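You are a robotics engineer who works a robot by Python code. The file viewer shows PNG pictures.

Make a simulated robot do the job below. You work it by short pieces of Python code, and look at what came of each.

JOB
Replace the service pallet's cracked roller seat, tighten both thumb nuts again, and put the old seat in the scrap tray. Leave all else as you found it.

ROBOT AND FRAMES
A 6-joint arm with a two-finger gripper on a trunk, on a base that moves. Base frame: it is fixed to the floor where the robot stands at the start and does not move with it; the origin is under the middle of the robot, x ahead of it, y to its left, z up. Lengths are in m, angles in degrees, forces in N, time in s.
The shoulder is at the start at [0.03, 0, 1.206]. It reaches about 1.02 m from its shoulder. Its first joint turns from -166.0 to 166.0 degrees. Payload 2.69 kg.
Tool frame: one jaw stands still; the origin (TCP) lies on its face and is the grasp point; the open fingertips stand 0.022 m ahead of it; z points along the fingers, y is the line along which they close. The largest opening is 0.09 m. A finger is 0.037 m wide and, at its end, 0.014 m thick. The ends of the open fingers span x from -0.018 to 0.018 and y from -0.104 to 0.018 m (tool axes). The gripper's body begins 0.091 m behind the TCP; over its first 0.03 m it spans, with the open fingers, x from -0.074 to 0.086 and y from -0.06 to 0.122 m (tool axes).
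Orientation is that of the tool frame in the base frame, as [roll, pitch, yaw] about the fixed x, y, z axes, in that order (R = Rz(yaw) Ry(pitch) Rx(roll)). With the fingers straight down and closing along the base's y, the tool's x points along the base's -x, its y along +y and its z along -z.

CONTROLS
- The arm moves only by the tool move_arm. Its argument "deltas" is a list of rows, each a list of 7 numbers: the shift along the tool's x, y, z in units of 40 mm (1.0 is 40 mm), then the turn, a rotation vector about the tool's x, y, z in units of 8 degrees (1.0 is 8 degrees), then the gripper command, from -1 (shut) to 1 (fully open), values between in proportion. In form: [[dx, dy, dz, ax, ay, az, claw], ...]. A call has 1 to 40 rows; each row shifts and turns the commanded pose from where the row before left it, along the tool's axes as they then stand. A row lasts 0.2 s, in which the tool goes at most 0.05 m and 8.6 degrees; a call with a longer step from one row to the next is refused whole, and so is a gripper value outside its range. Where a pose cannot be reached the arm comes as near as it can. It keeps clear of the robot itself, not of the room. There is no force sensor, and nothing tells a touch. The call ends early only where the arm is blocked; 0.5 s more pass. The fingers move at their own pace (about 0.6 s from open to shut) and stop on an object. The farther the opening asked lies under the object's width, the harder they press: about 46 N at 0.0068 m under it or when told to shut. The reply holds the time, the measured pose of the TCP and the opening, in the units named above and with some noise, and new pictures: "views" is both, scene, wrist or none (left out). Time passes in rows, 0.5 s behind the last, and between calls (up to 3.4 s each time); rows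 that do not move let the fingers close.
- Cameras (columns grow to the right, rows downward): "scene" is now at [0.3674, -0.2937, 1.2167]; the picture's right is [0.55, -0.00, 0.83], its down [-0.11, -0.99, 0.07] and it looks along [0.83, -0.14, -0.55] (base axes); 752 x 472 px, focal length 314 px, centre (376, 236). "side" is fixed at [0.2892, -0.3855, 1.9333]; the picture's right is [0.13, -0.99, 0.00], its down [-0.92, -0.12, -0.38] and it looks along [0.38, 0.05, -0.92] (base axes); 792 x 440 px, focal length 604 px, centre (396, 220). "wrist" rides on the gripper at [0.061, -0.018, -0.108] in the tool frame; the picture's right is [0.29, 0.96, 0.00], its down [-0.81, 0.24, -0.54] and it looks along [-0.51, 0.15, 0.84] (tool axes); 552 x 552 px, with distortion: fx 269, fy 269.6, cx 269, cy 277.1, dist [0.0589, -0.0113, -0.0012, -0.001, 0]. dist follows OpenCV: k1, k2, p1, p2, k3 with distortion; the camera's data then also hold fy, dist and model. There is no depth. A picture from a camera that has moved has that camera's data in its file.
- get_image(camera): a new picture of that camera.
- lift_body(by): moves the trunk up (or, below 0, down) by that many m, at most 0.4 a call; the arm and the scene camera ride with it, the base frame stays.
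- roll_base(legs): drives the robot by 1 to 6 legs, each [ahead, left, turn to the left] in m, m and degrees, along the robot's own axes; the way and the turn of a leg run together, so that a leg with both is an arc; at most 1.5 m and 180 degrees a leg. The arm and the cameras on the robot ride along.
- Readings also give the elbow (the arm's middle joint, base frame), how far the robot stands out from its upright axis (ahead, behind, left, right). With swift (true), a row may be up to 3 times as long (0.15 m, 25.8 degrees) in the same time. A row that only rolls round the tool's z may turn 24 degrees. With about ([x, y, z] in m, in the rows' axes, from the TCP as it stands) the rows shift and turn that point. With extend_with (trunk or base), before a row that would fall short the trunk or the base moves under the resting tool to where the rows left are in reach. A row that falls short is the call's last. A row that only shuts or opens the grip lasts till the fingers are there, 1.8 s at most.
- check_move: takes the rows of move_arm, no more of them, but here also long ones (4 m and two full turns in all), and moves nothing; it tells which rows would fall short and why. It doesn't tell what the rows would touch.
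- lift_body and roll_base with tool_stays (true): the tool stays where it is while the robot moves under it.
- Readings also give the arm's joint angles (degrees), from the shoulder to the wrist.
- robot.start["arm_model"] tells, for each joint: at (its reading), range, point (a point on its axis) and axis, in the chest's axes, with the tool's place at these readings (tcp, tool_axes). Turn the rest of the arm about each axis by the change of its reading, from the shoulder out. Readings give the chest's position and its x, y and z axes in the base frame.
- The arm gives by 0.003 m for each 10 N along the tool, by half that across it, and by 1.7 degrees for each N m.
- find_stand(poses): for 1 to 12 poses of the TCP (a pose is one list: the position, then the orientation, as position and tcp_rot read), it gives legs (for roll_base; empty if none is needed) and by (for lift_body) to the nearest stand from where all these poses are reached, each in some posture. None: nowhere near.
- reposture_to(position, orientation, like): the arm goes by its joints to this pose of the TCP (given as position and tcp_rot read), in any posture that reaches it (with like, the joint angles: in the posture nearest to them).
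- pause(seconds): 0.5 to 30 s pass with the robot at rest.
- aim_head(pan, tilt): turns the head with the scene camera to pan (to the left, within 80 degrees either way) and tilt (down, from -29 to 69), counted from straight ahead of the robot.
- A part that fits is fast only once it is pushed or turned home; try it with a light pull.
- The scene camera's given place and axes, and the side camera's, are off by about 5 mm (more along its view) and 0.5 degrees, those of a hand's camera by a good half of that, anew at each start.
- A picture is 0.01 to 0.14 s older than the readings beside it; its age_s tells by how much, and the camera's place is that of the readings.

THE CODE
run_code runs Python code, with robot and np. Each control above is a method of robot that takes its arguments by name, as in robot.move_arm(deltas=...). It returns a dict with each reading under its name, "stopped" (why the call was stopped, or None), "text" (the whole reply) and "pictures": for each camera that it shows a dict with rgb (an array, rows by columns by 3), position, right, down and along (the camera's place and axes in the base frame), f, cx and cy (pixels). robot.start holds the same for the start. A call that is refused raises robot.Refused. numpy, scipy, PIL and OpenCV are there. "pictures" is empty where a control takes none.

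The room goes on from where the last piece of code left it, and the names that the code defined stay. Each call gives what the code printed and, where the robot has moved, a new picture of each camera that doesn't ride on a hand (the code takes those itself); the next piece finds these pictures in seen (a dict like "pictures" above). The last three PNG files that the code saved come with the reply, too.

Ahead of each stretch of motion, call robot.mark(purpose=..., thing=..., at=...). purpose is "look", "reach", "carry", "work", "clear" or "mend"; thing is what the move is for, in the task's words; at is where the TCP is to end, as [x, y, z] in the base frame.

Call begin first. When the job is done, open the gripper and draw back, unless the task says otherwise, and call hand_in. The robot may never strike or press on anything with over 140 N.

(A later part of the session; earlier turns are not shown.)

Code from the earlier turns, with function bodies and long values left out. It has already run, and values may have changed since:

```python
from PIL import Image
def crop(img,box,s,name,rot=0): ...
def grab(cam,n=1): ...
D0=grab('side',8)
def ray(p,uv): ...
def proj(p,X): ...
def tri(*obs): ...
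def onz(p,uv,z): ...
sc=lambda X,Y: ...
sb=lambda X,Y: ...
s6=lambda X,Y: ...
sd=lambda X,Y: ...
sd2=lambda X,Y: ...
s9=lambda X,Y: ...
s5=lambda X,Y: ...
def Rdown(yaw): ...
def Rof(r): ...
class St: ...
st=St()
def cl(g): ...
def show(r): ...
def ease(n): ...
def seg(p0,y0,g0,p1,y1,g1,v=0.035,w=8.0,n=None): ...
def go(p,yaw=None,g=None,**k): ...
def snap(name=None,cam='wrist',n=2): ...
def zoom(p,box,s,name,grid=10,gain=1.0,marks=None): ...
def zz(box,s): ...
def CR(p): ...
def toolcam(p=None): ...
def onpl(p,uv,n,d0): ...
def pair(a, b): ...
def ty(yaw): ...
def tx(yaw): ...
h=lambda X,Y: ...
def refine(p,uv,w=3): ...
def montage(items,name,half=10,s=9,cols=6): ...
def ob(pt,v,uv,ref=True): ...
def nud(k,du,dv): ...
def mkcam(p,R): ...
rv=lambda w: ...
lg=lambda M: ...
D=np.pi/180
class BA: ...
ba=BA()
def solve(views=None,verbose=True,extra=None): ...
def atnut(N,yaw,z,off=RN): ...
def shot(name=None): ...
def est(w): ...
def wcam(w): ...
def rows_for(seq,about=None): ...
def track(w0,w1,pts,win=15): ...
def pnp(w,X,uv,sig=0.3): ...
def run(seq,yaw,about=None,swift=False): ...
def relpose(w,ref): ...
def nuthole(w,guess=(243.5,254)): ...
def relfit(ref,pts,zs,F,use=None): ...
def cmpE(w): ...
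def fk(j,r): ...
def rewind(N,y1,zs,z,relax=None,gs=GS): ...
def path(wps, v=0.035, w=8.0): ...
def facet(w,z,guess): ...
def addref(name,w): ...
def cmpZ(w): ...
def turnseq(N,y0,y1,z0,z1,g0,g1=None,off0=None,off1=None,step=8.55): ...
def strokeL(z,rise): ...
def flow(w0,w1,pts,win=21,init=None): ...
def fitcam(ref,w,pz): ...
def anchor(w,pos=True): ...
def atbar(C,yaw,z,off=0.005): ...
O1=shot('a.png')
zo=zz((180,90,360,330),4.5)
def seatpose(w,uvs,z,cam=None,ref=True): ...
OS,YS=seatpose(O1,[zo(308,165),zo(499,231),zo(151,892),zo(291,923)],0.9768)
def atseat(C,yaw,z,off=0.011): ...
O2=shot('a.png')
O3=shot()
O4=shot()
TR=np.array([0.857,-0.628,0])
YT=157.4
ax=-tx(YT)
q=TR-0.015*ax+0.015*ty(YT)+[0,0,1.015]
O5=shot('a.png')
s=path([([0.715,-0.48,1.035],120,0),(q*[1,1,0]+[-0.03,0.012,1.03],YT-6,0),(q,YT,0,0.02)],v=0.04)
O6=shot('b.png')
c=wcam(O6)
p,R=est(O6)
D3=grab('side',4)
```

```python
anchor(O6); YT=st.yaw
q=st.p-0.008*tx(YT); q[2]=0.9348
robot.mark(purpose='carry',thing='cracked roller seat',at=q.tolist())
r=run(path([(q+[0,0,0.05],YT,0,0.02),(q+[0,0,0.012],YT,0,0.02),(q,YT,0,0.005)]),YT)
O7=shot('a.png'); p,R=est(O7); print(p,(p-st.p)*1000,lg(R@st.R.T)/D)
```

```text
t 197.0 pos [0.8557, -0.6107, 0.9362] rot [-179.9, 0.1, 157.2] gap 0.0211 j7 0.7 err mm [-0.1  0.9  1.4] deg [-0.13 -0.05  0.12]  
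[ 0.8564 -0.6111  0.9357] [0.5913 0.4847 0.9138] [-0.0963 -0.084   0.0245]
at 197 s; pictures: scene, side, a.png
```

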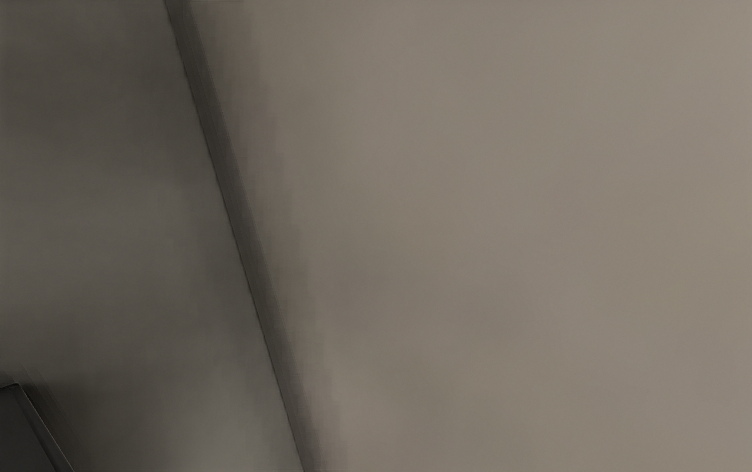

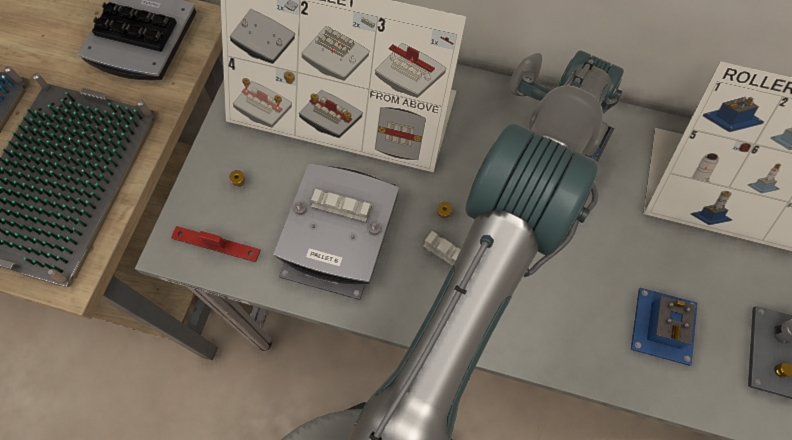

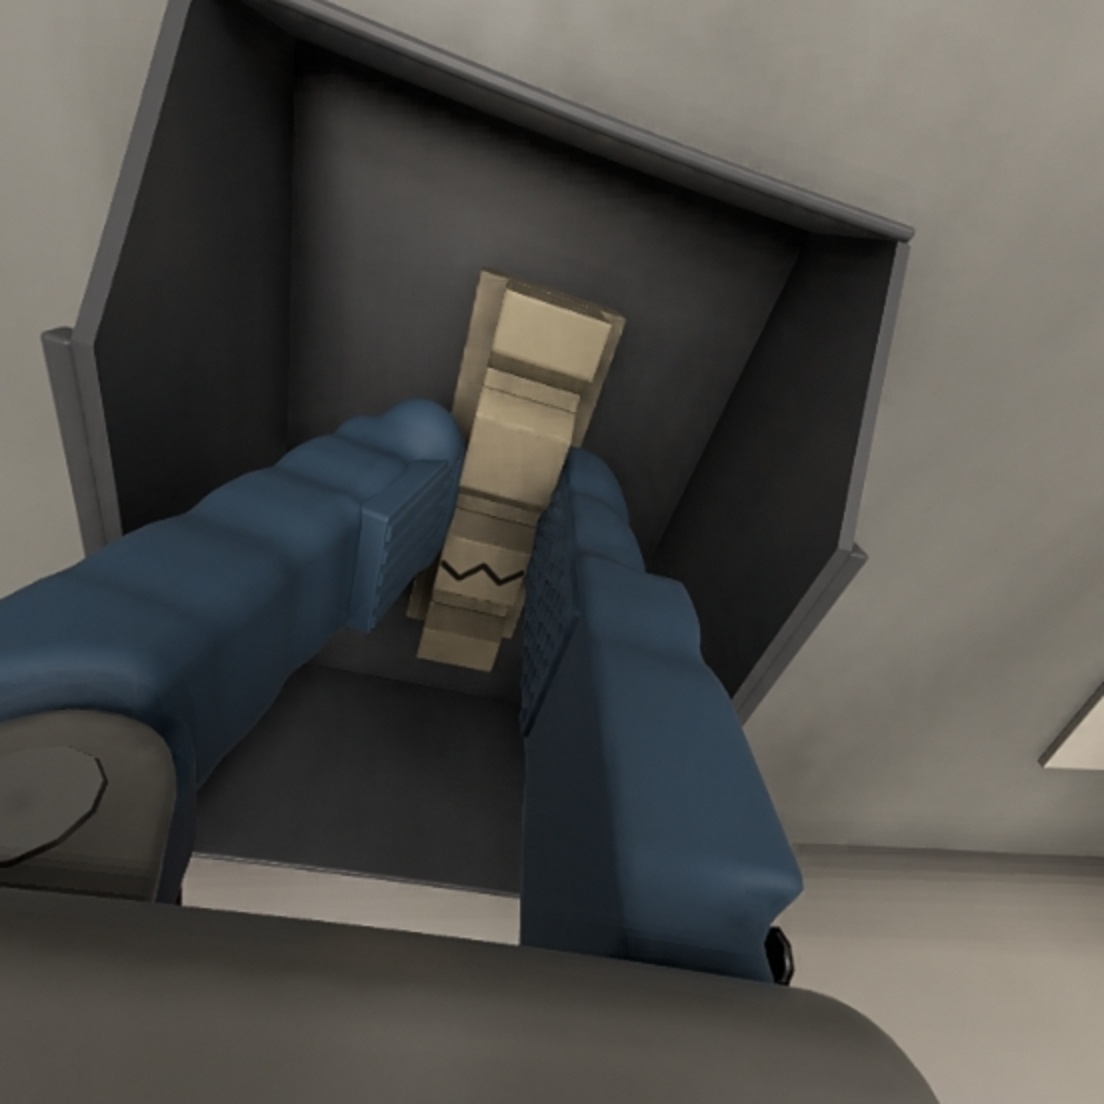

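```python
robot.mark(purpose='clear',thing='cracked roller seat',at=(st.p+[0,0,0.07]).tolist())
p0=st.p.copy(); Rr=st.R; o=0.003*ty(YT)
s=[(p0,Rr,0.030),(p0+o,Rr,0.030),(p0+o+[0,0,0.012],Rr,0.030),(p0+o+[0,0,0.035],Rr,0.030),(p0+o+[0,0,0.058],Rr,0.030),(p0+o+[0,0,0.072],Rr,0.031)]
r=run(s,YT); O8=shot('a.png')
NS=np.array([0.6536,-0.4449,0.9241]); YN=62.1
q=atseat(NS,YN,0.966,0.0155)
robot.mark(purpose='reach',thing='new roller seat',at=atseat(NS,YN,0.9316).tolist())
s=path([([0.79,-0.59,1.015],138,0.032),([0.69,-0.49,1.0],85,0.032),(q,YN,0.032,0.025)],v=0.04)
print(len(s),robot.check_move(deltas=rows_for(s))['text'])
r=run(s,YN)
N1=shot('b.png'); p,R=est(N1); print(p,(p-st.p)*1000,lg(R@st.R.T)/D); zoom(N1,(180,90,360,330),4.5,'c.png',gain=1.0)
```

```text
t 199.3 pos [0.8566, -0.609, 1.0079] rot [179.9, -0.1, 157.1] gap 0.0299 j7 0.9 err mm [-0.4 -0.2  1.1] deg [0.13 0.05 0.02]  
14 every row is in reach
t 202.5 pos [0.6665, -0.452, 0.9672] rot [179.9, -0.1, 62.1] gap 0.0319 j7 105.1 err mm [-0.8  0.2  1.2] deg [ 0.04 -0.14 -0.  ]  
[ 0.6662 -0.4515  0.9668] [-1.0766  0.6158  0.7523] [-0.0659 -0.0829  0.0004]
at 202 s; pictures: scene, side, a.png, b.png, c.png
```

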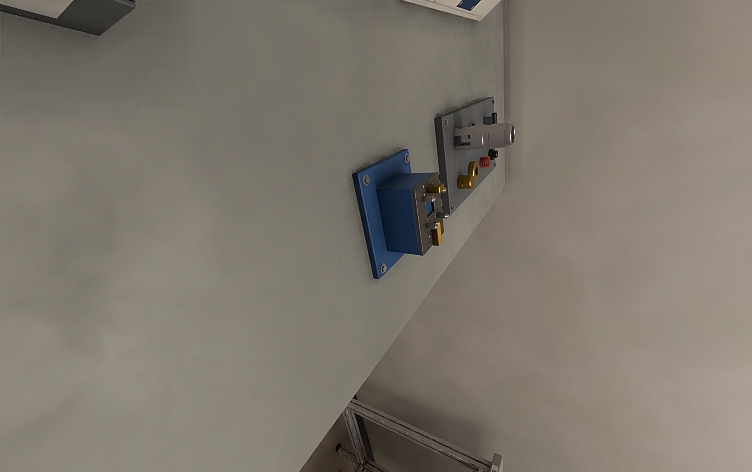

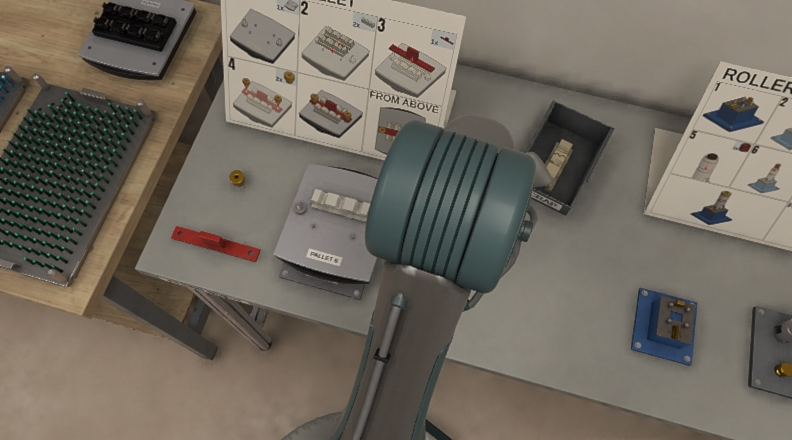

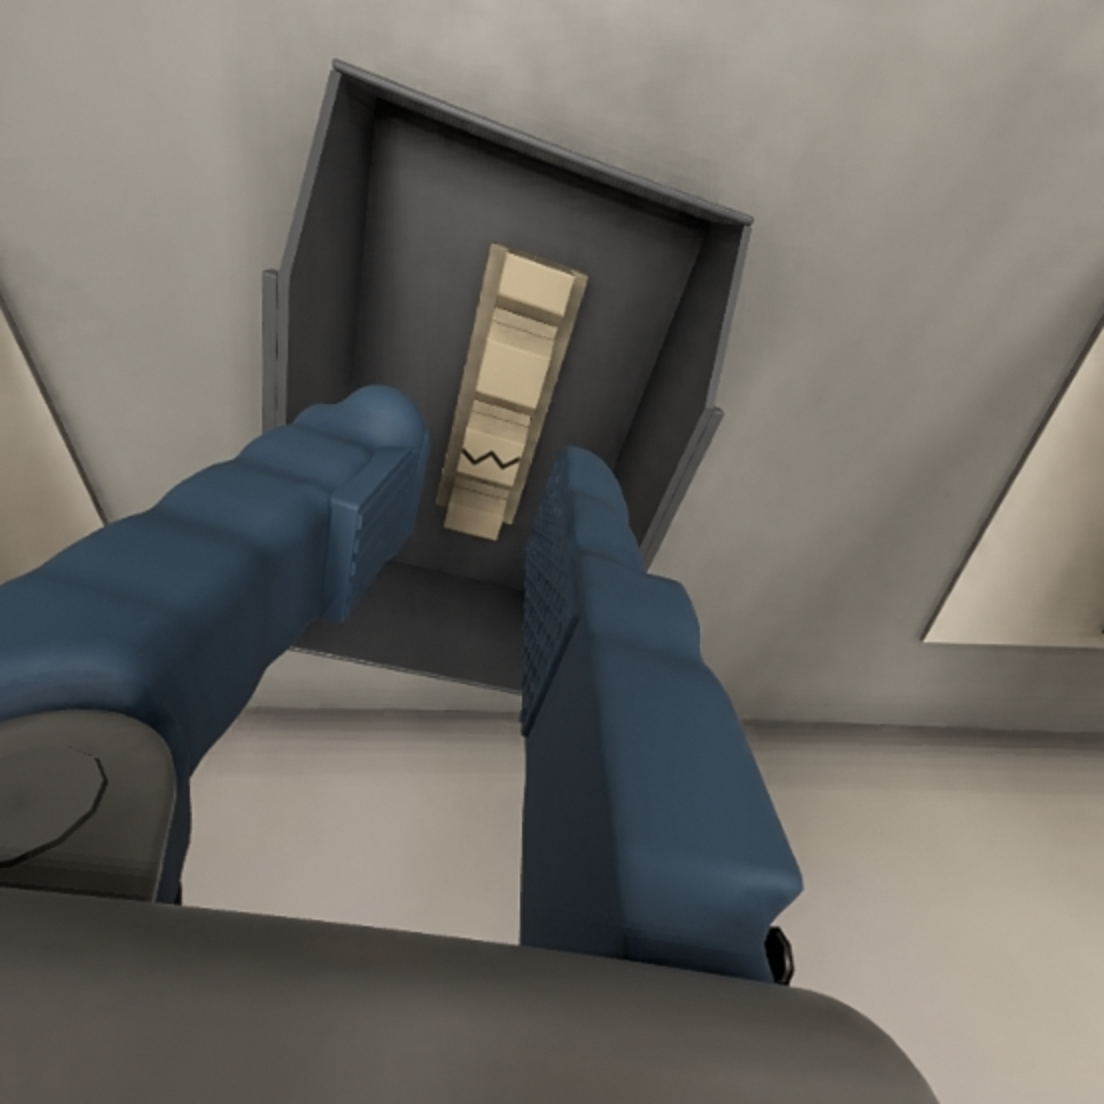

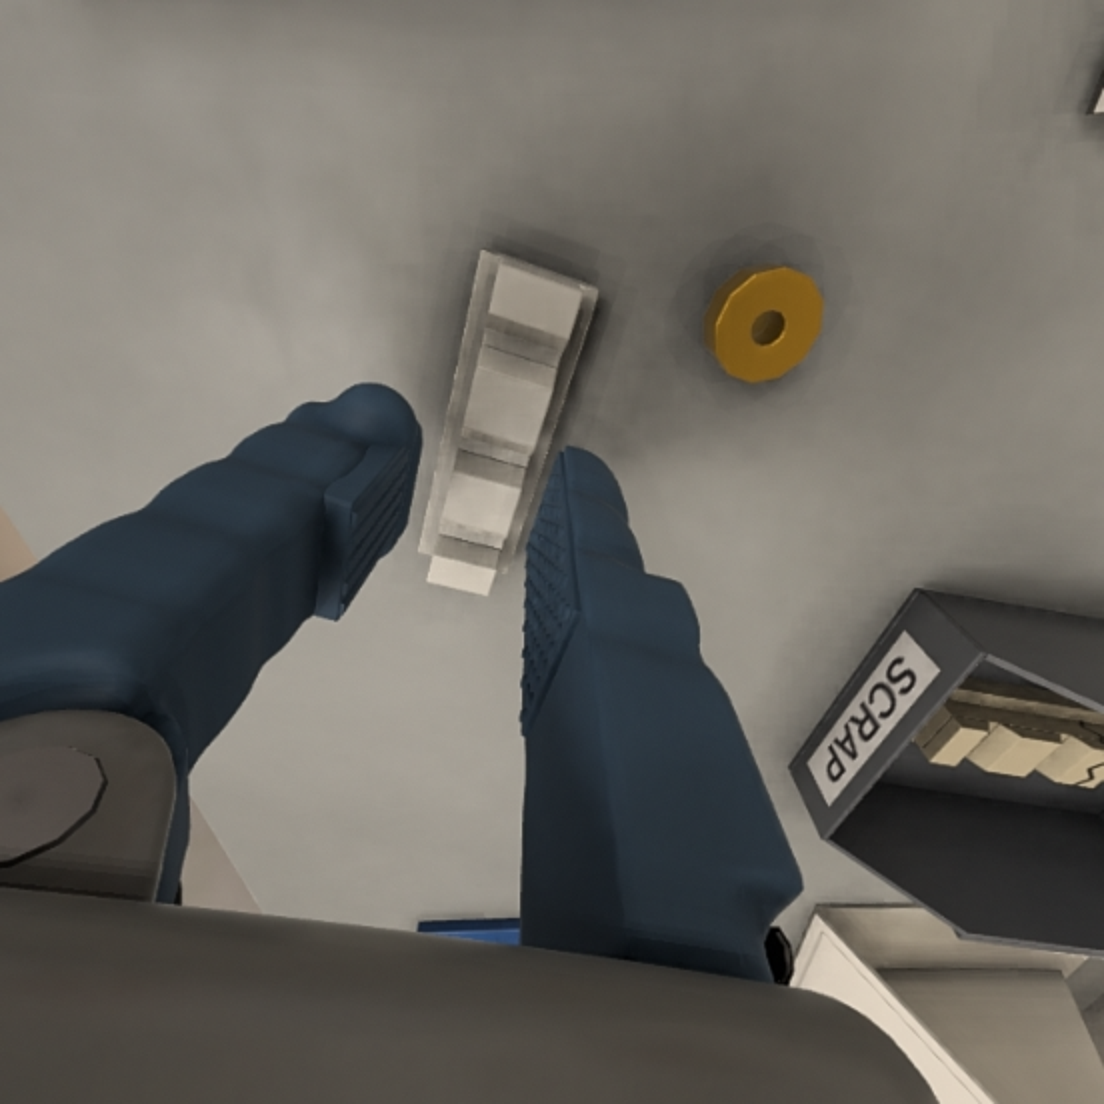

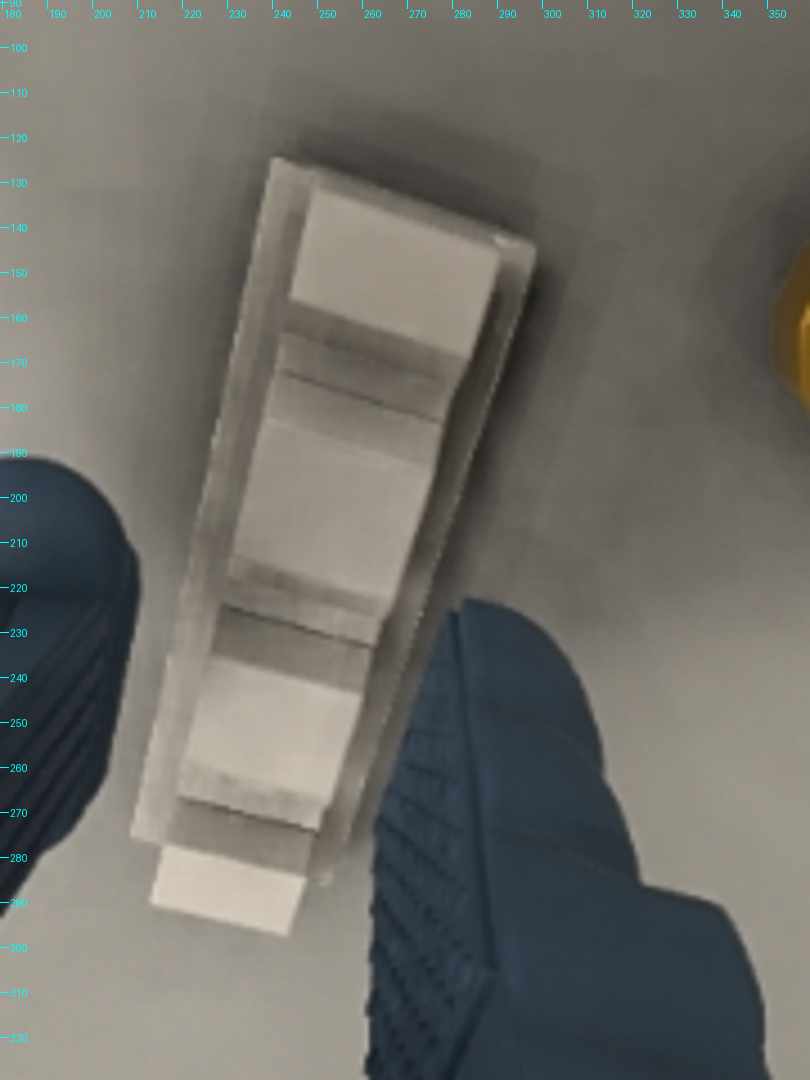

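```python
NS,YN=seatpose(N1,[zo(313,190),zo(501,256),zo(150,903),zo(288,935)],0.9244,ref=False)
seatpose(O1,[zo(308,165),zo(499,231),zo(151,892),zo(291,923)],0.9768,ref=False)
pO3,RO3=est(O3); print('old seat in tool',RO3.T@(OS-pO3))
anchor(N1); Rr=Rdown(YN); zN=0.9244+0.0077
s=[(atseat(NS,YN,z_,o),Rr,g) for z_,o,g in [(0.961,0.015,0.031),(0.951,0.0145,0.031),(0.942,0.014,0.030),(0.9355,0.0133,0.030),(zN,0.012,0.026),(zN,0.0108,0.026),(zN,0.0108,0.026),(zN,0.0108,0.0)]]
r=run(s,YN)
N2=shot(); p,R=est(N2); print(p,(p-st.p)*1000,lg(R@st.R.T)/D); zoom(N2,(180,90,360,360),4,'b.png',gain=1.1); zoom(O3,(180,90,360,360),4,'a.png',gain=1.1)
```

```text
centre [ 0.6537 -0.4455  0.9244] len 0.0987 yaw 61.91 w 0.0216 0.0215 [[249.1, 131.7], [290.8, 146.4], [212.8, 290.2], [243.5, 297.3]]
centre [ 0.6514 -0.2354  0.9768] len 0.0988 yaw 81.48 w 0.0218 0.0217 [[247.9, 126.2], [290.4, 140.8], [213.1, 287.7], [244.2, 294.6]]
old seat in tool [-0.0005 -0.0114  0.0081]
t 204.5 pos [0.6627, -0.4521, 0.9328] rot [-179.9, -0.1, 62.1] gap 0.0001 j7 104.7 err mm [-0.5 -1.6  0.7] deg [0.14 0.04 0.19]  
[ 0.663  -0.4509  0.9335] [-0.1685 -0.3934  1.4356] [0.1379 0.0559 0.1137]
at 205 s; pictures: scene, side, b.png, a.png
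```

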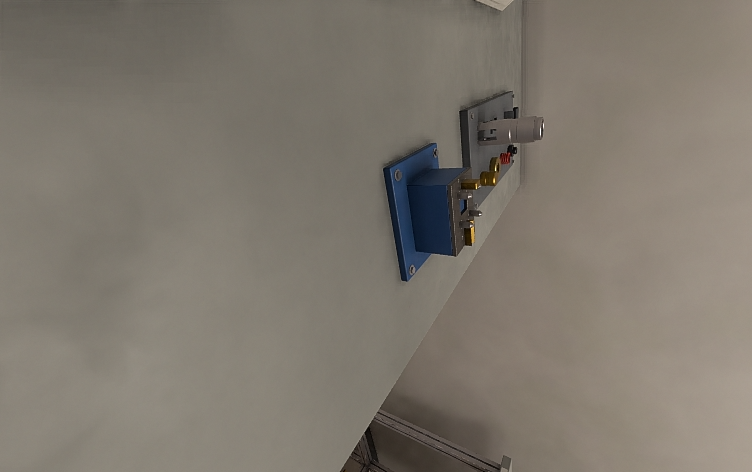

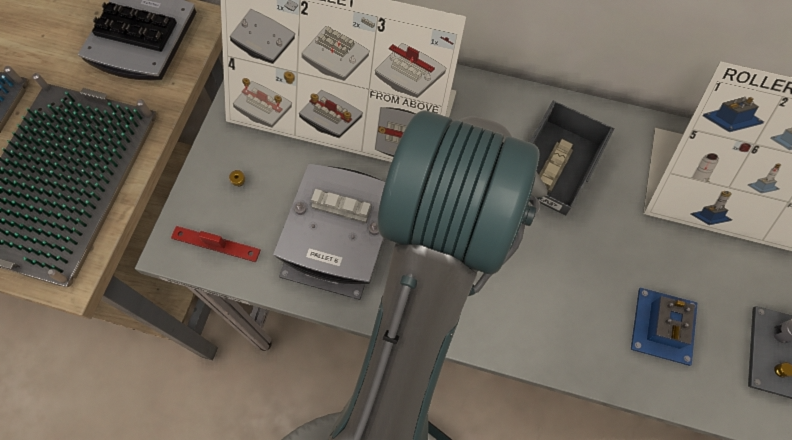

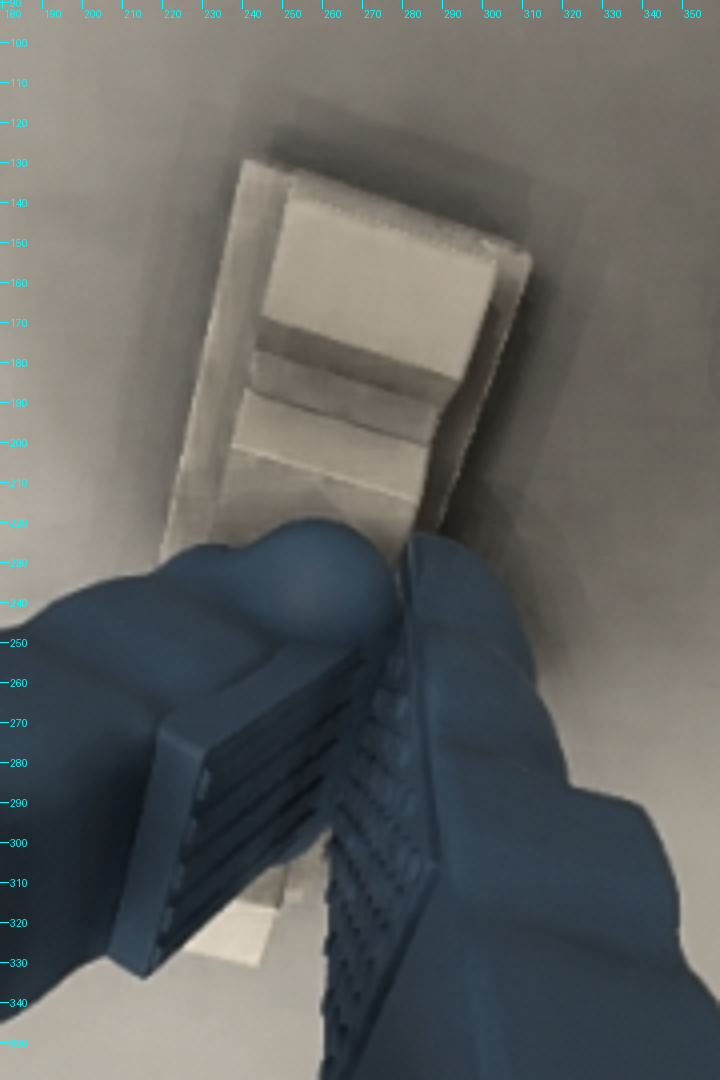

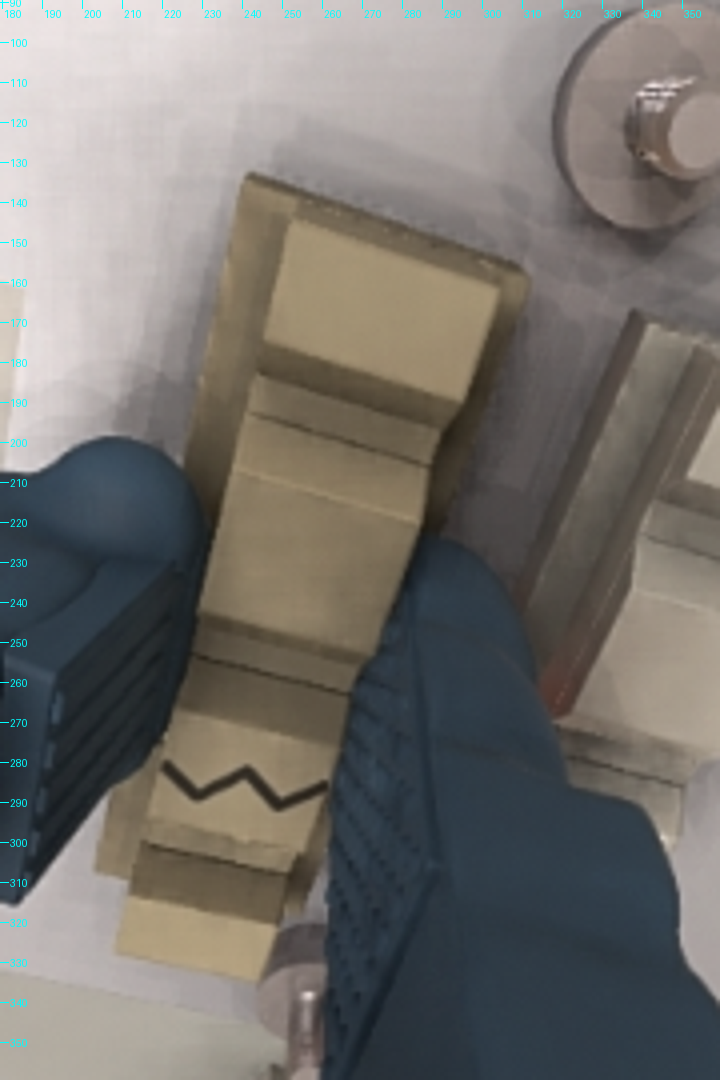

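```python
z4=zz((180,90,360,360),4); p,R=est(N2)
for nm,w,uvs,zt in (('new',N2,[(291,193),(497,260),(259,966)],0.9244),('old',O3,[(291,219),(499,288),(260,980)],0.9768)):
    pp,RR=est(w); print(nm,[ (RR.T@(onz(wcam(w),z4(*a),zt)-pp)) for a in uvs])
anchor(N2); YN=st.yaw
robot.mark(purpose='mend',thing='new roller seat',at=[st.p[0],st.p[1],0.9307])
q=st.p+0.0015*tx(YN); q[2]=0.9303
s=[(st.p,st.R,0.027),(q+0.001*ty(YN)+[0,0,0.001],st.R,0.027),(q,st.R,0.027),(q,st.R,0.027)]
r=run(s,YN)
N3=shot(); p,R=est(N3); print(p,(p-st.p)*1000,lg(R@st.R.T)/D); zoom(N3,(180,90,360,360),4,'b.png',gain=1.1); zoom(O2,(180,90,360,360),4,'a.png',gain=1.1)
```

```text
new [array([ 0.0505, -0.0218,  0.0093]), array([ 0.0508, -0.0007,  0.0092]), array([-0.0488, -0.0005,  0.0091])]
old [array([ 0.0485, -0.0212,  0.0081]), array([0.0486, 0.0002, 0.0081]), array([-0.0506,  0.0001,  0.0081])]
t 205.9 pos [0.6656, -0.4511, 0.9414] rot [-178.4, 0.1, 62.1] gap 0.0256 j7 104.0 err mm [ 1.9 -1.5 11.1] deg [0.66 1.46 0.08]  
[ 0.6653 -0.4518  0.9413] [ 1.5262 -2.1891 11.037 ] [0.7527 1.4684 0.149 ]
at 206 s; pictures: scene, side, b.png, a.png
```

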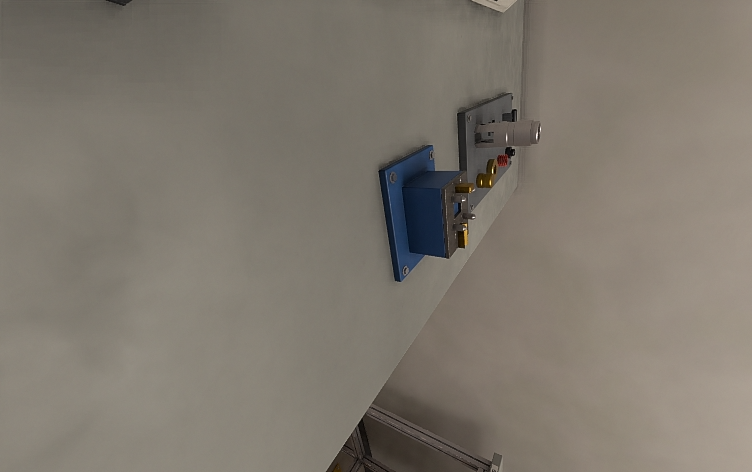

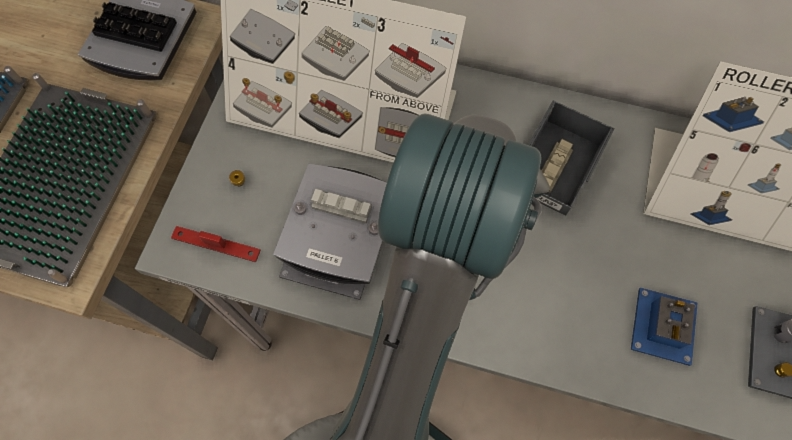

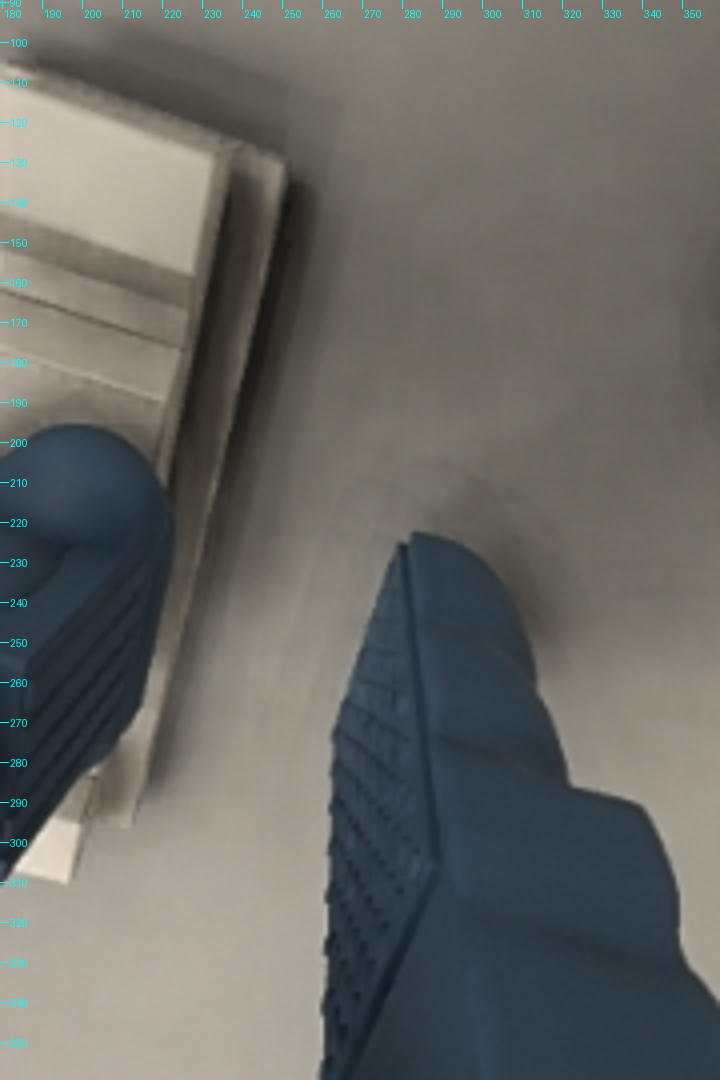

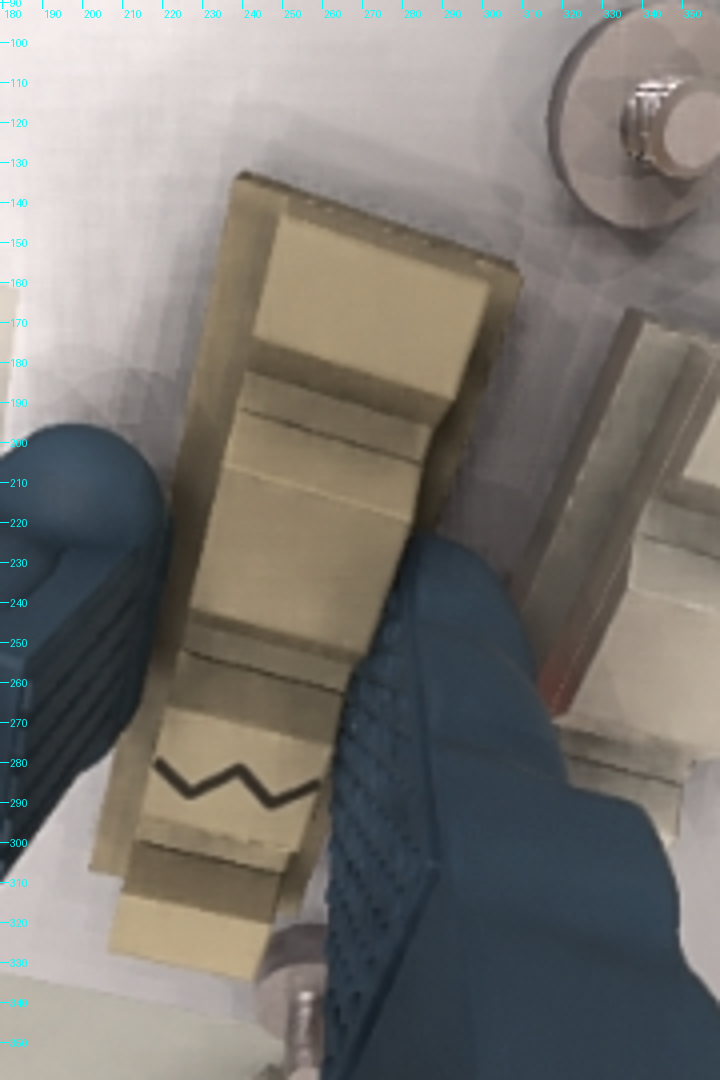

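```python
robot.mark(purpose='mend',thing='new roller seat',at=[st.p[0],st.p[1],0.957])
s=[(st.p+[0,0,dz],st.R,g) for dz,g in [(0.005,0.027),(0.012,0.027),(0.020,0.027),(0.026,0.027),(0.028,0.032)]]
r=run(s,YN)
N4=shot('a.png'); p,R=est(N4); print(p,(p-st.p)*1000,lg(R@st.R.T)/D); zoom(N4,(130,70,310,330),4,'b.png',gain=1.0)
```

```text
t 207.4 pos [0.6641, -0.4483, 0.9572] rot [-179.9, -0.1, 62.0] gap 0.0322 j7 105.2 err mm [ 0.4  1.3 -1.1] deg [ 0.14  0.04 -0.02]  
[ 0.6644 -0.4485  0.9573] [ 0.6283  1.0638 -1.0162] [0.0508 0.1051 0.0863]
at 207 s; pictures: scene, side, a.png, b.png
```

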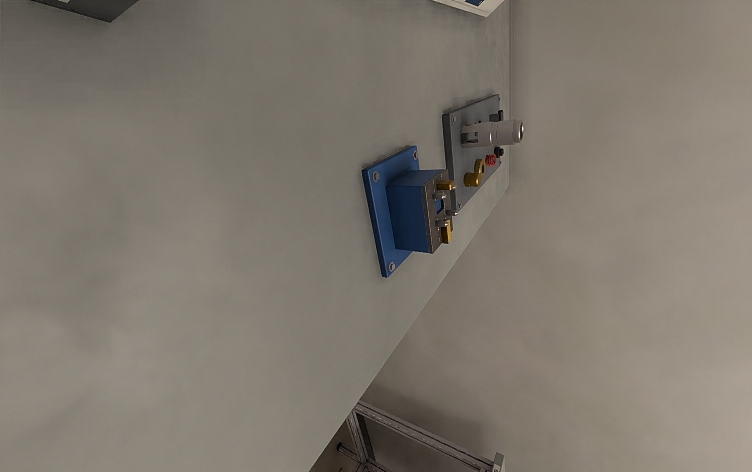

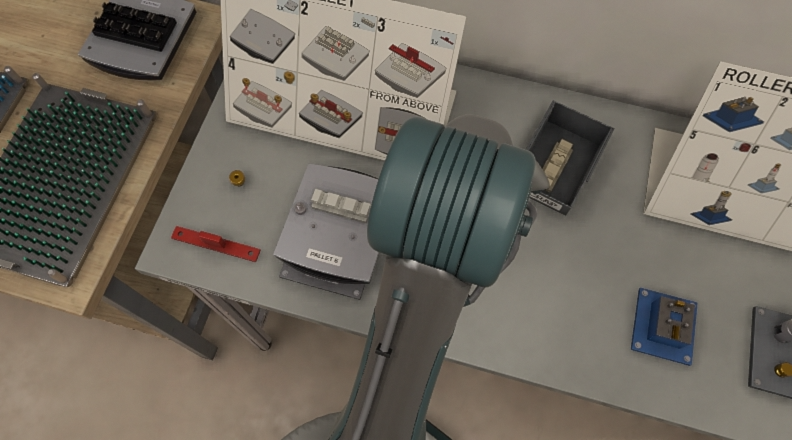

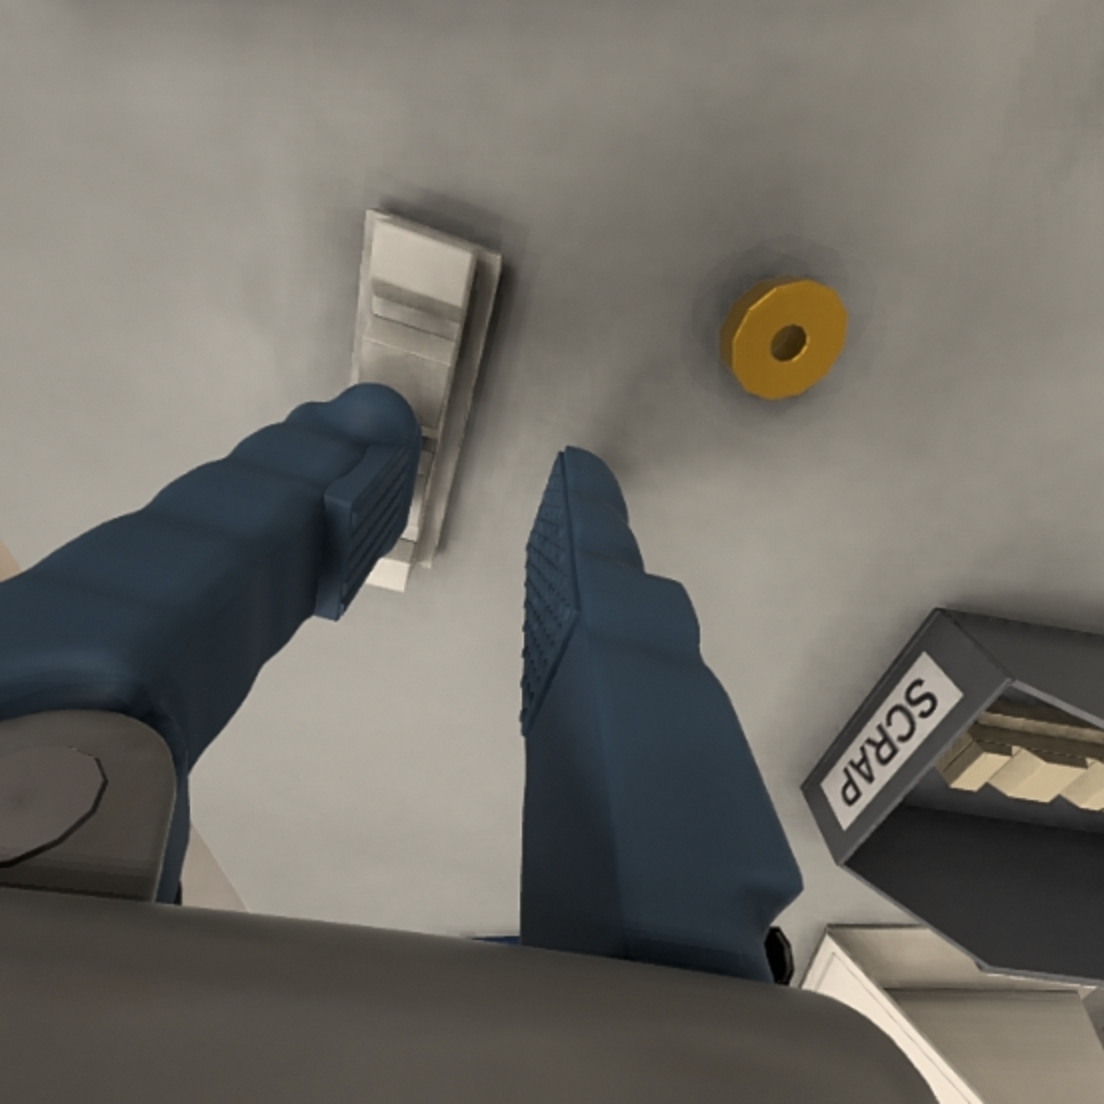

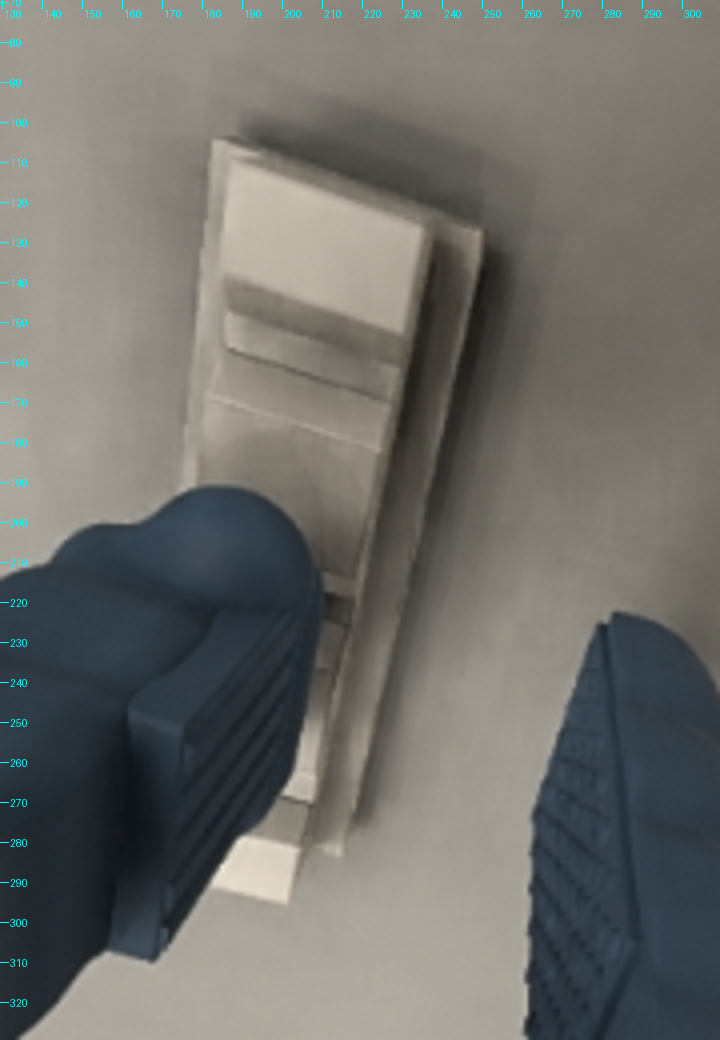

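```python
z5=zz((130,70,310,330),4); c=wcam(N4)
a,b,d=[onz(c,z5(*u),0.9244) for u in [(231,159),(424,228),(288,903)]]
YN=np.degrees(np.arctan2(*(b-d)[1::-1])); NS=(b+d)/2-0.0108*ty(YN); print(a,b,d,YN,NS,np.linalg.norm(b-d),np.linalg.norm(a-b))
anchor(N4); Rr=Rdown(YN); zN=0.9298
robot.mark(purpose='mend',thing='new roller seat',at=atseat(NS,YN,zN).tolist())
s=[((st.p+atseat(NS,YN,0.957,0.015))/2,Rdown((st.yaw+YN)/2),0.032)]+[(atseat(NS,YN,z_,o),Rr,g) for z_,o,g in [(0.957,0.015,0.032),(0.953,0.0148,0.032),(0.945,0.0145,0.032),(0.938,0.014,0.031),(0.9335,0.013,0.030),(0.9315,0.0115,0.027),(zN,0.011,0.026),(zN,0.011,0.026)]]
r=run(s,YN)
N5=shot(); p,R=est(N5); print(p,(p-st.p)*1000,lg(R@st.R.T)/D); zoom(N5,(180,90,360,360),4,'b.png',gain=1.1)
```

```text
[ 0.6416 -0.3799  0.9244] [ 0.6606 -0.39    0.9244] [ 0.6142 -0.4773  0.9244] 62.031510663526056 [ 0.6278 -0.4286  0.9244] 0.09888104117283777 0.021502778225787333
t 209.8 pos [0.6391, -0.4342, 0.9321] rot [179.9, 0.1, 62.1] gap 0.0267 j7 106.8 err mm [ 1.5 -0.5  2.3] deg [-0.14 -0.04  0.07]  
[ 0.6387 -0.4338  0.932 ] [ 1.1824 -0.1057  2.198 ] [-0.1053 -0.0806  0.065 ]
at 210 s; pictures: scene, side, b.png
```

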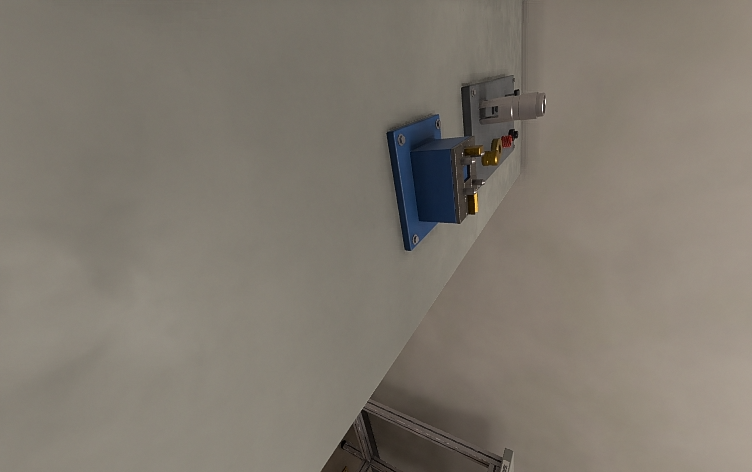

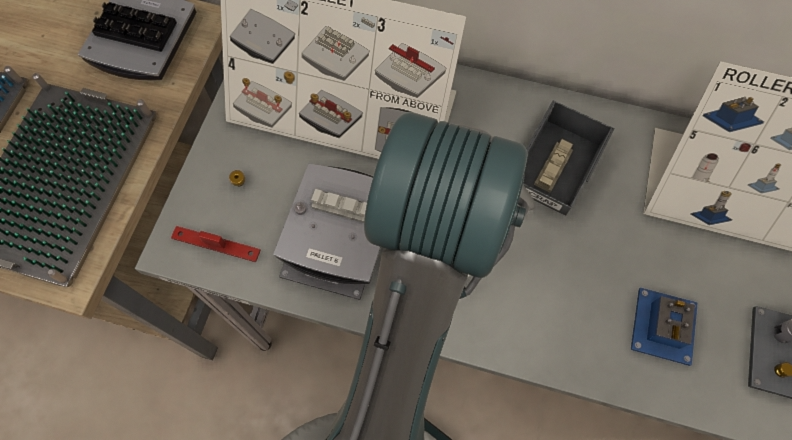

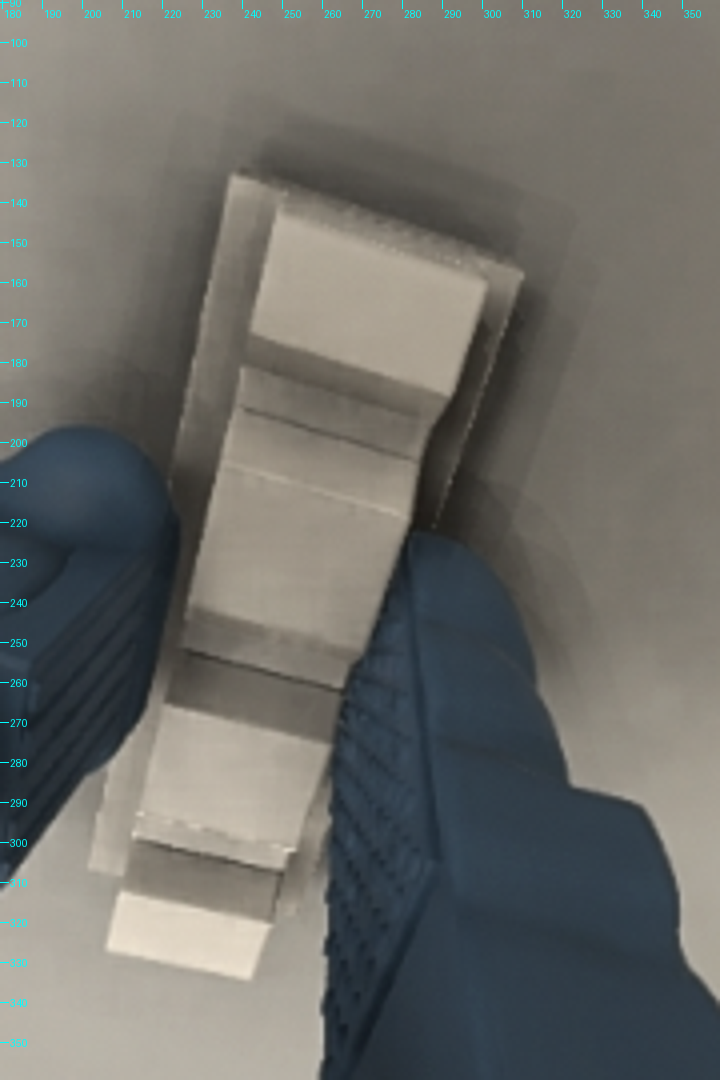

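```python
q=st.p-0.0006*ty(YN)
r=run([(q,st.R,0.0228),(q,st.R,0.0228),(q,st.R,0.019),(q,st.R,0.0145)],YN)
N6=shot(); p,R=est(N6); print(p,(p-st.p)*1000,lg(R@st.R.T)/D); zoom(N6,(180,90,360,360),4,'b.png',gain=1.1)
```

```text
t 211.2 pos [0.6378, -0.4324, 0.9326] rot [179.8, 0.1, 62.1] gap 0.0211 j7 107.0 err mm [0.8 1.  2.8] deg [-0.18 -0.13  0.07]  
[ 0.6377 -0.4333  0.9322] [0.6316 0.189  2.3822] [-0.1336 -0.1353  0.0234]
at 211 s; pictures: scene, side, b.png
```

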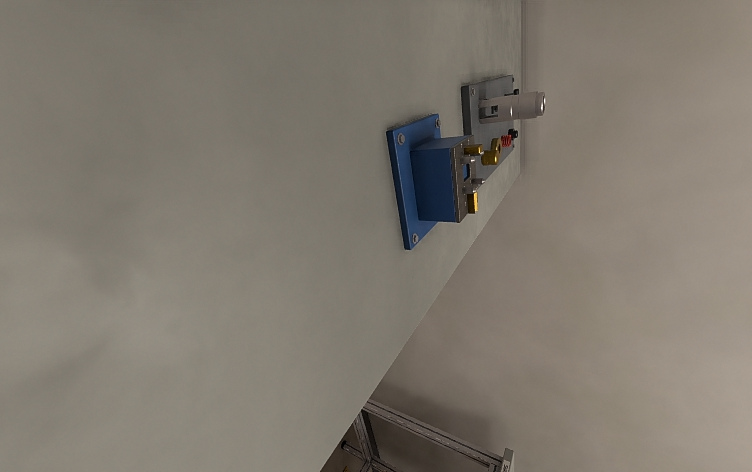

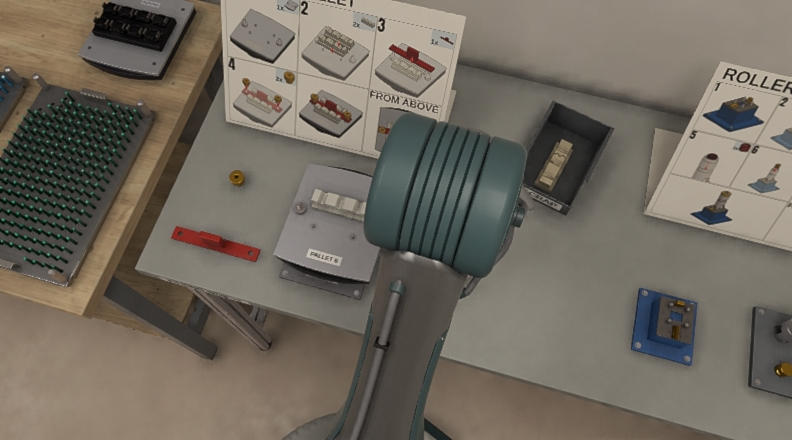

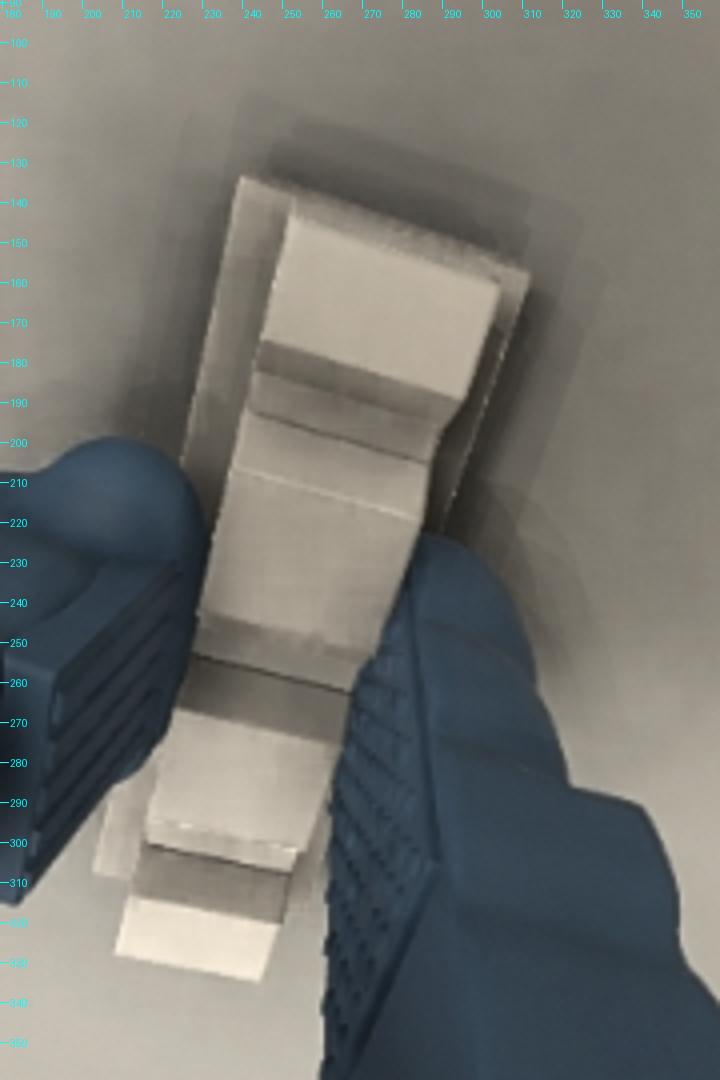

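```python
GSEAT=0.0145
addref('O3',O3); addref('O2',O2); addref('O4',O4)
pG,RG=ba.poses['O3']; YG=np.degrees(np.arctan2(RG[1,0],RG[0,0])); print(pG,YG)
zc_=st.p[2]; anchor(N6); st.p[2]=zc_+0.001
robot.mark(purpose='carry',thing='new roller seat',at=[pG[0],pG[1],0.9842])
q=np.array([pG[0],pG[1],0.997])
s=path([(st.p+[0,0,0.02],st.yaw,GSEAT,0.012),(st.p+[0.003,0.012,0.085],st.yaw+3,GSEAT,0.028),(q+[-0.002,-0.04,0.034],YG-2,GSEAT),(q+[0,0,0.028],YG,GSEAT,0.02),(q+[0,0,0.012],YG,GSEAT,0.012),(q,YG,GSEAT,0.007)])
print(len(s),robot.check_move(deltas=rows_for(s))['text']); print(np.array([a[0] for a in s]))
r=run(s,YG)
N7=shot('a.png'); p,R=est(N7); print(p,(p-st.p)*1000,lg(R@st.R.T)/D); zoom(N7,(180,90,360,360),4,'b.png',gain=1.1)
Image.fromarray(O3['rgb']).resize((1104,1104),Image.BICUBIC).save('c.png')
```

```text
[ 0.6628 -0.2365  0.9849] 81.31081735847737
16 every row is in reach
[[ 0.6377 -0.4333  0.9347]
 [ 0.6377 -0.4333  0.9432]
 [ 0.638  -0.4317  0.9591]
 [ 0.6392 -0.427   0.9848]
 [ 0.6404 -0.4222  1.0106]
 [ 0.6442 -0.3955  1.0185]
 [ 0.6487 -0.3632  1.0219]
 [ 0.6532 -0.3309  1.0253]
 [ 0.6577 -0.2986  1.0287]
 [ 0.6611 -0.2706  1.0301]
 [ 0.662  -0.2521  1.0273]
 [ 0.6628 -0.2365  1.0233]
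 [ 0.6628 -0.2365  1.012 ]
 [ 0.6628 -0.2365  1.0042]
 [ 0.6628 -0.2365  0.9993]
 [ 0.6628 -0.2365  0.997 ]]
t 215.5 pos [0.6633, -0.2379, 0.9961] rot [180.0, -0.3, 81.2] gap 0.0211 j7 112.4 err mm [ 0.5 -1.4 -0.9] deg [ 0.3  -0.05 -0.11]  
[ 0.6628 -0.2376  0.9954] [ 0.0854 -1.1421 -1.58  ] [ 0.2522 -0.0564 -0.0087]
at 216 s; pictures: scene, side, a.png, b.png, c.png
```

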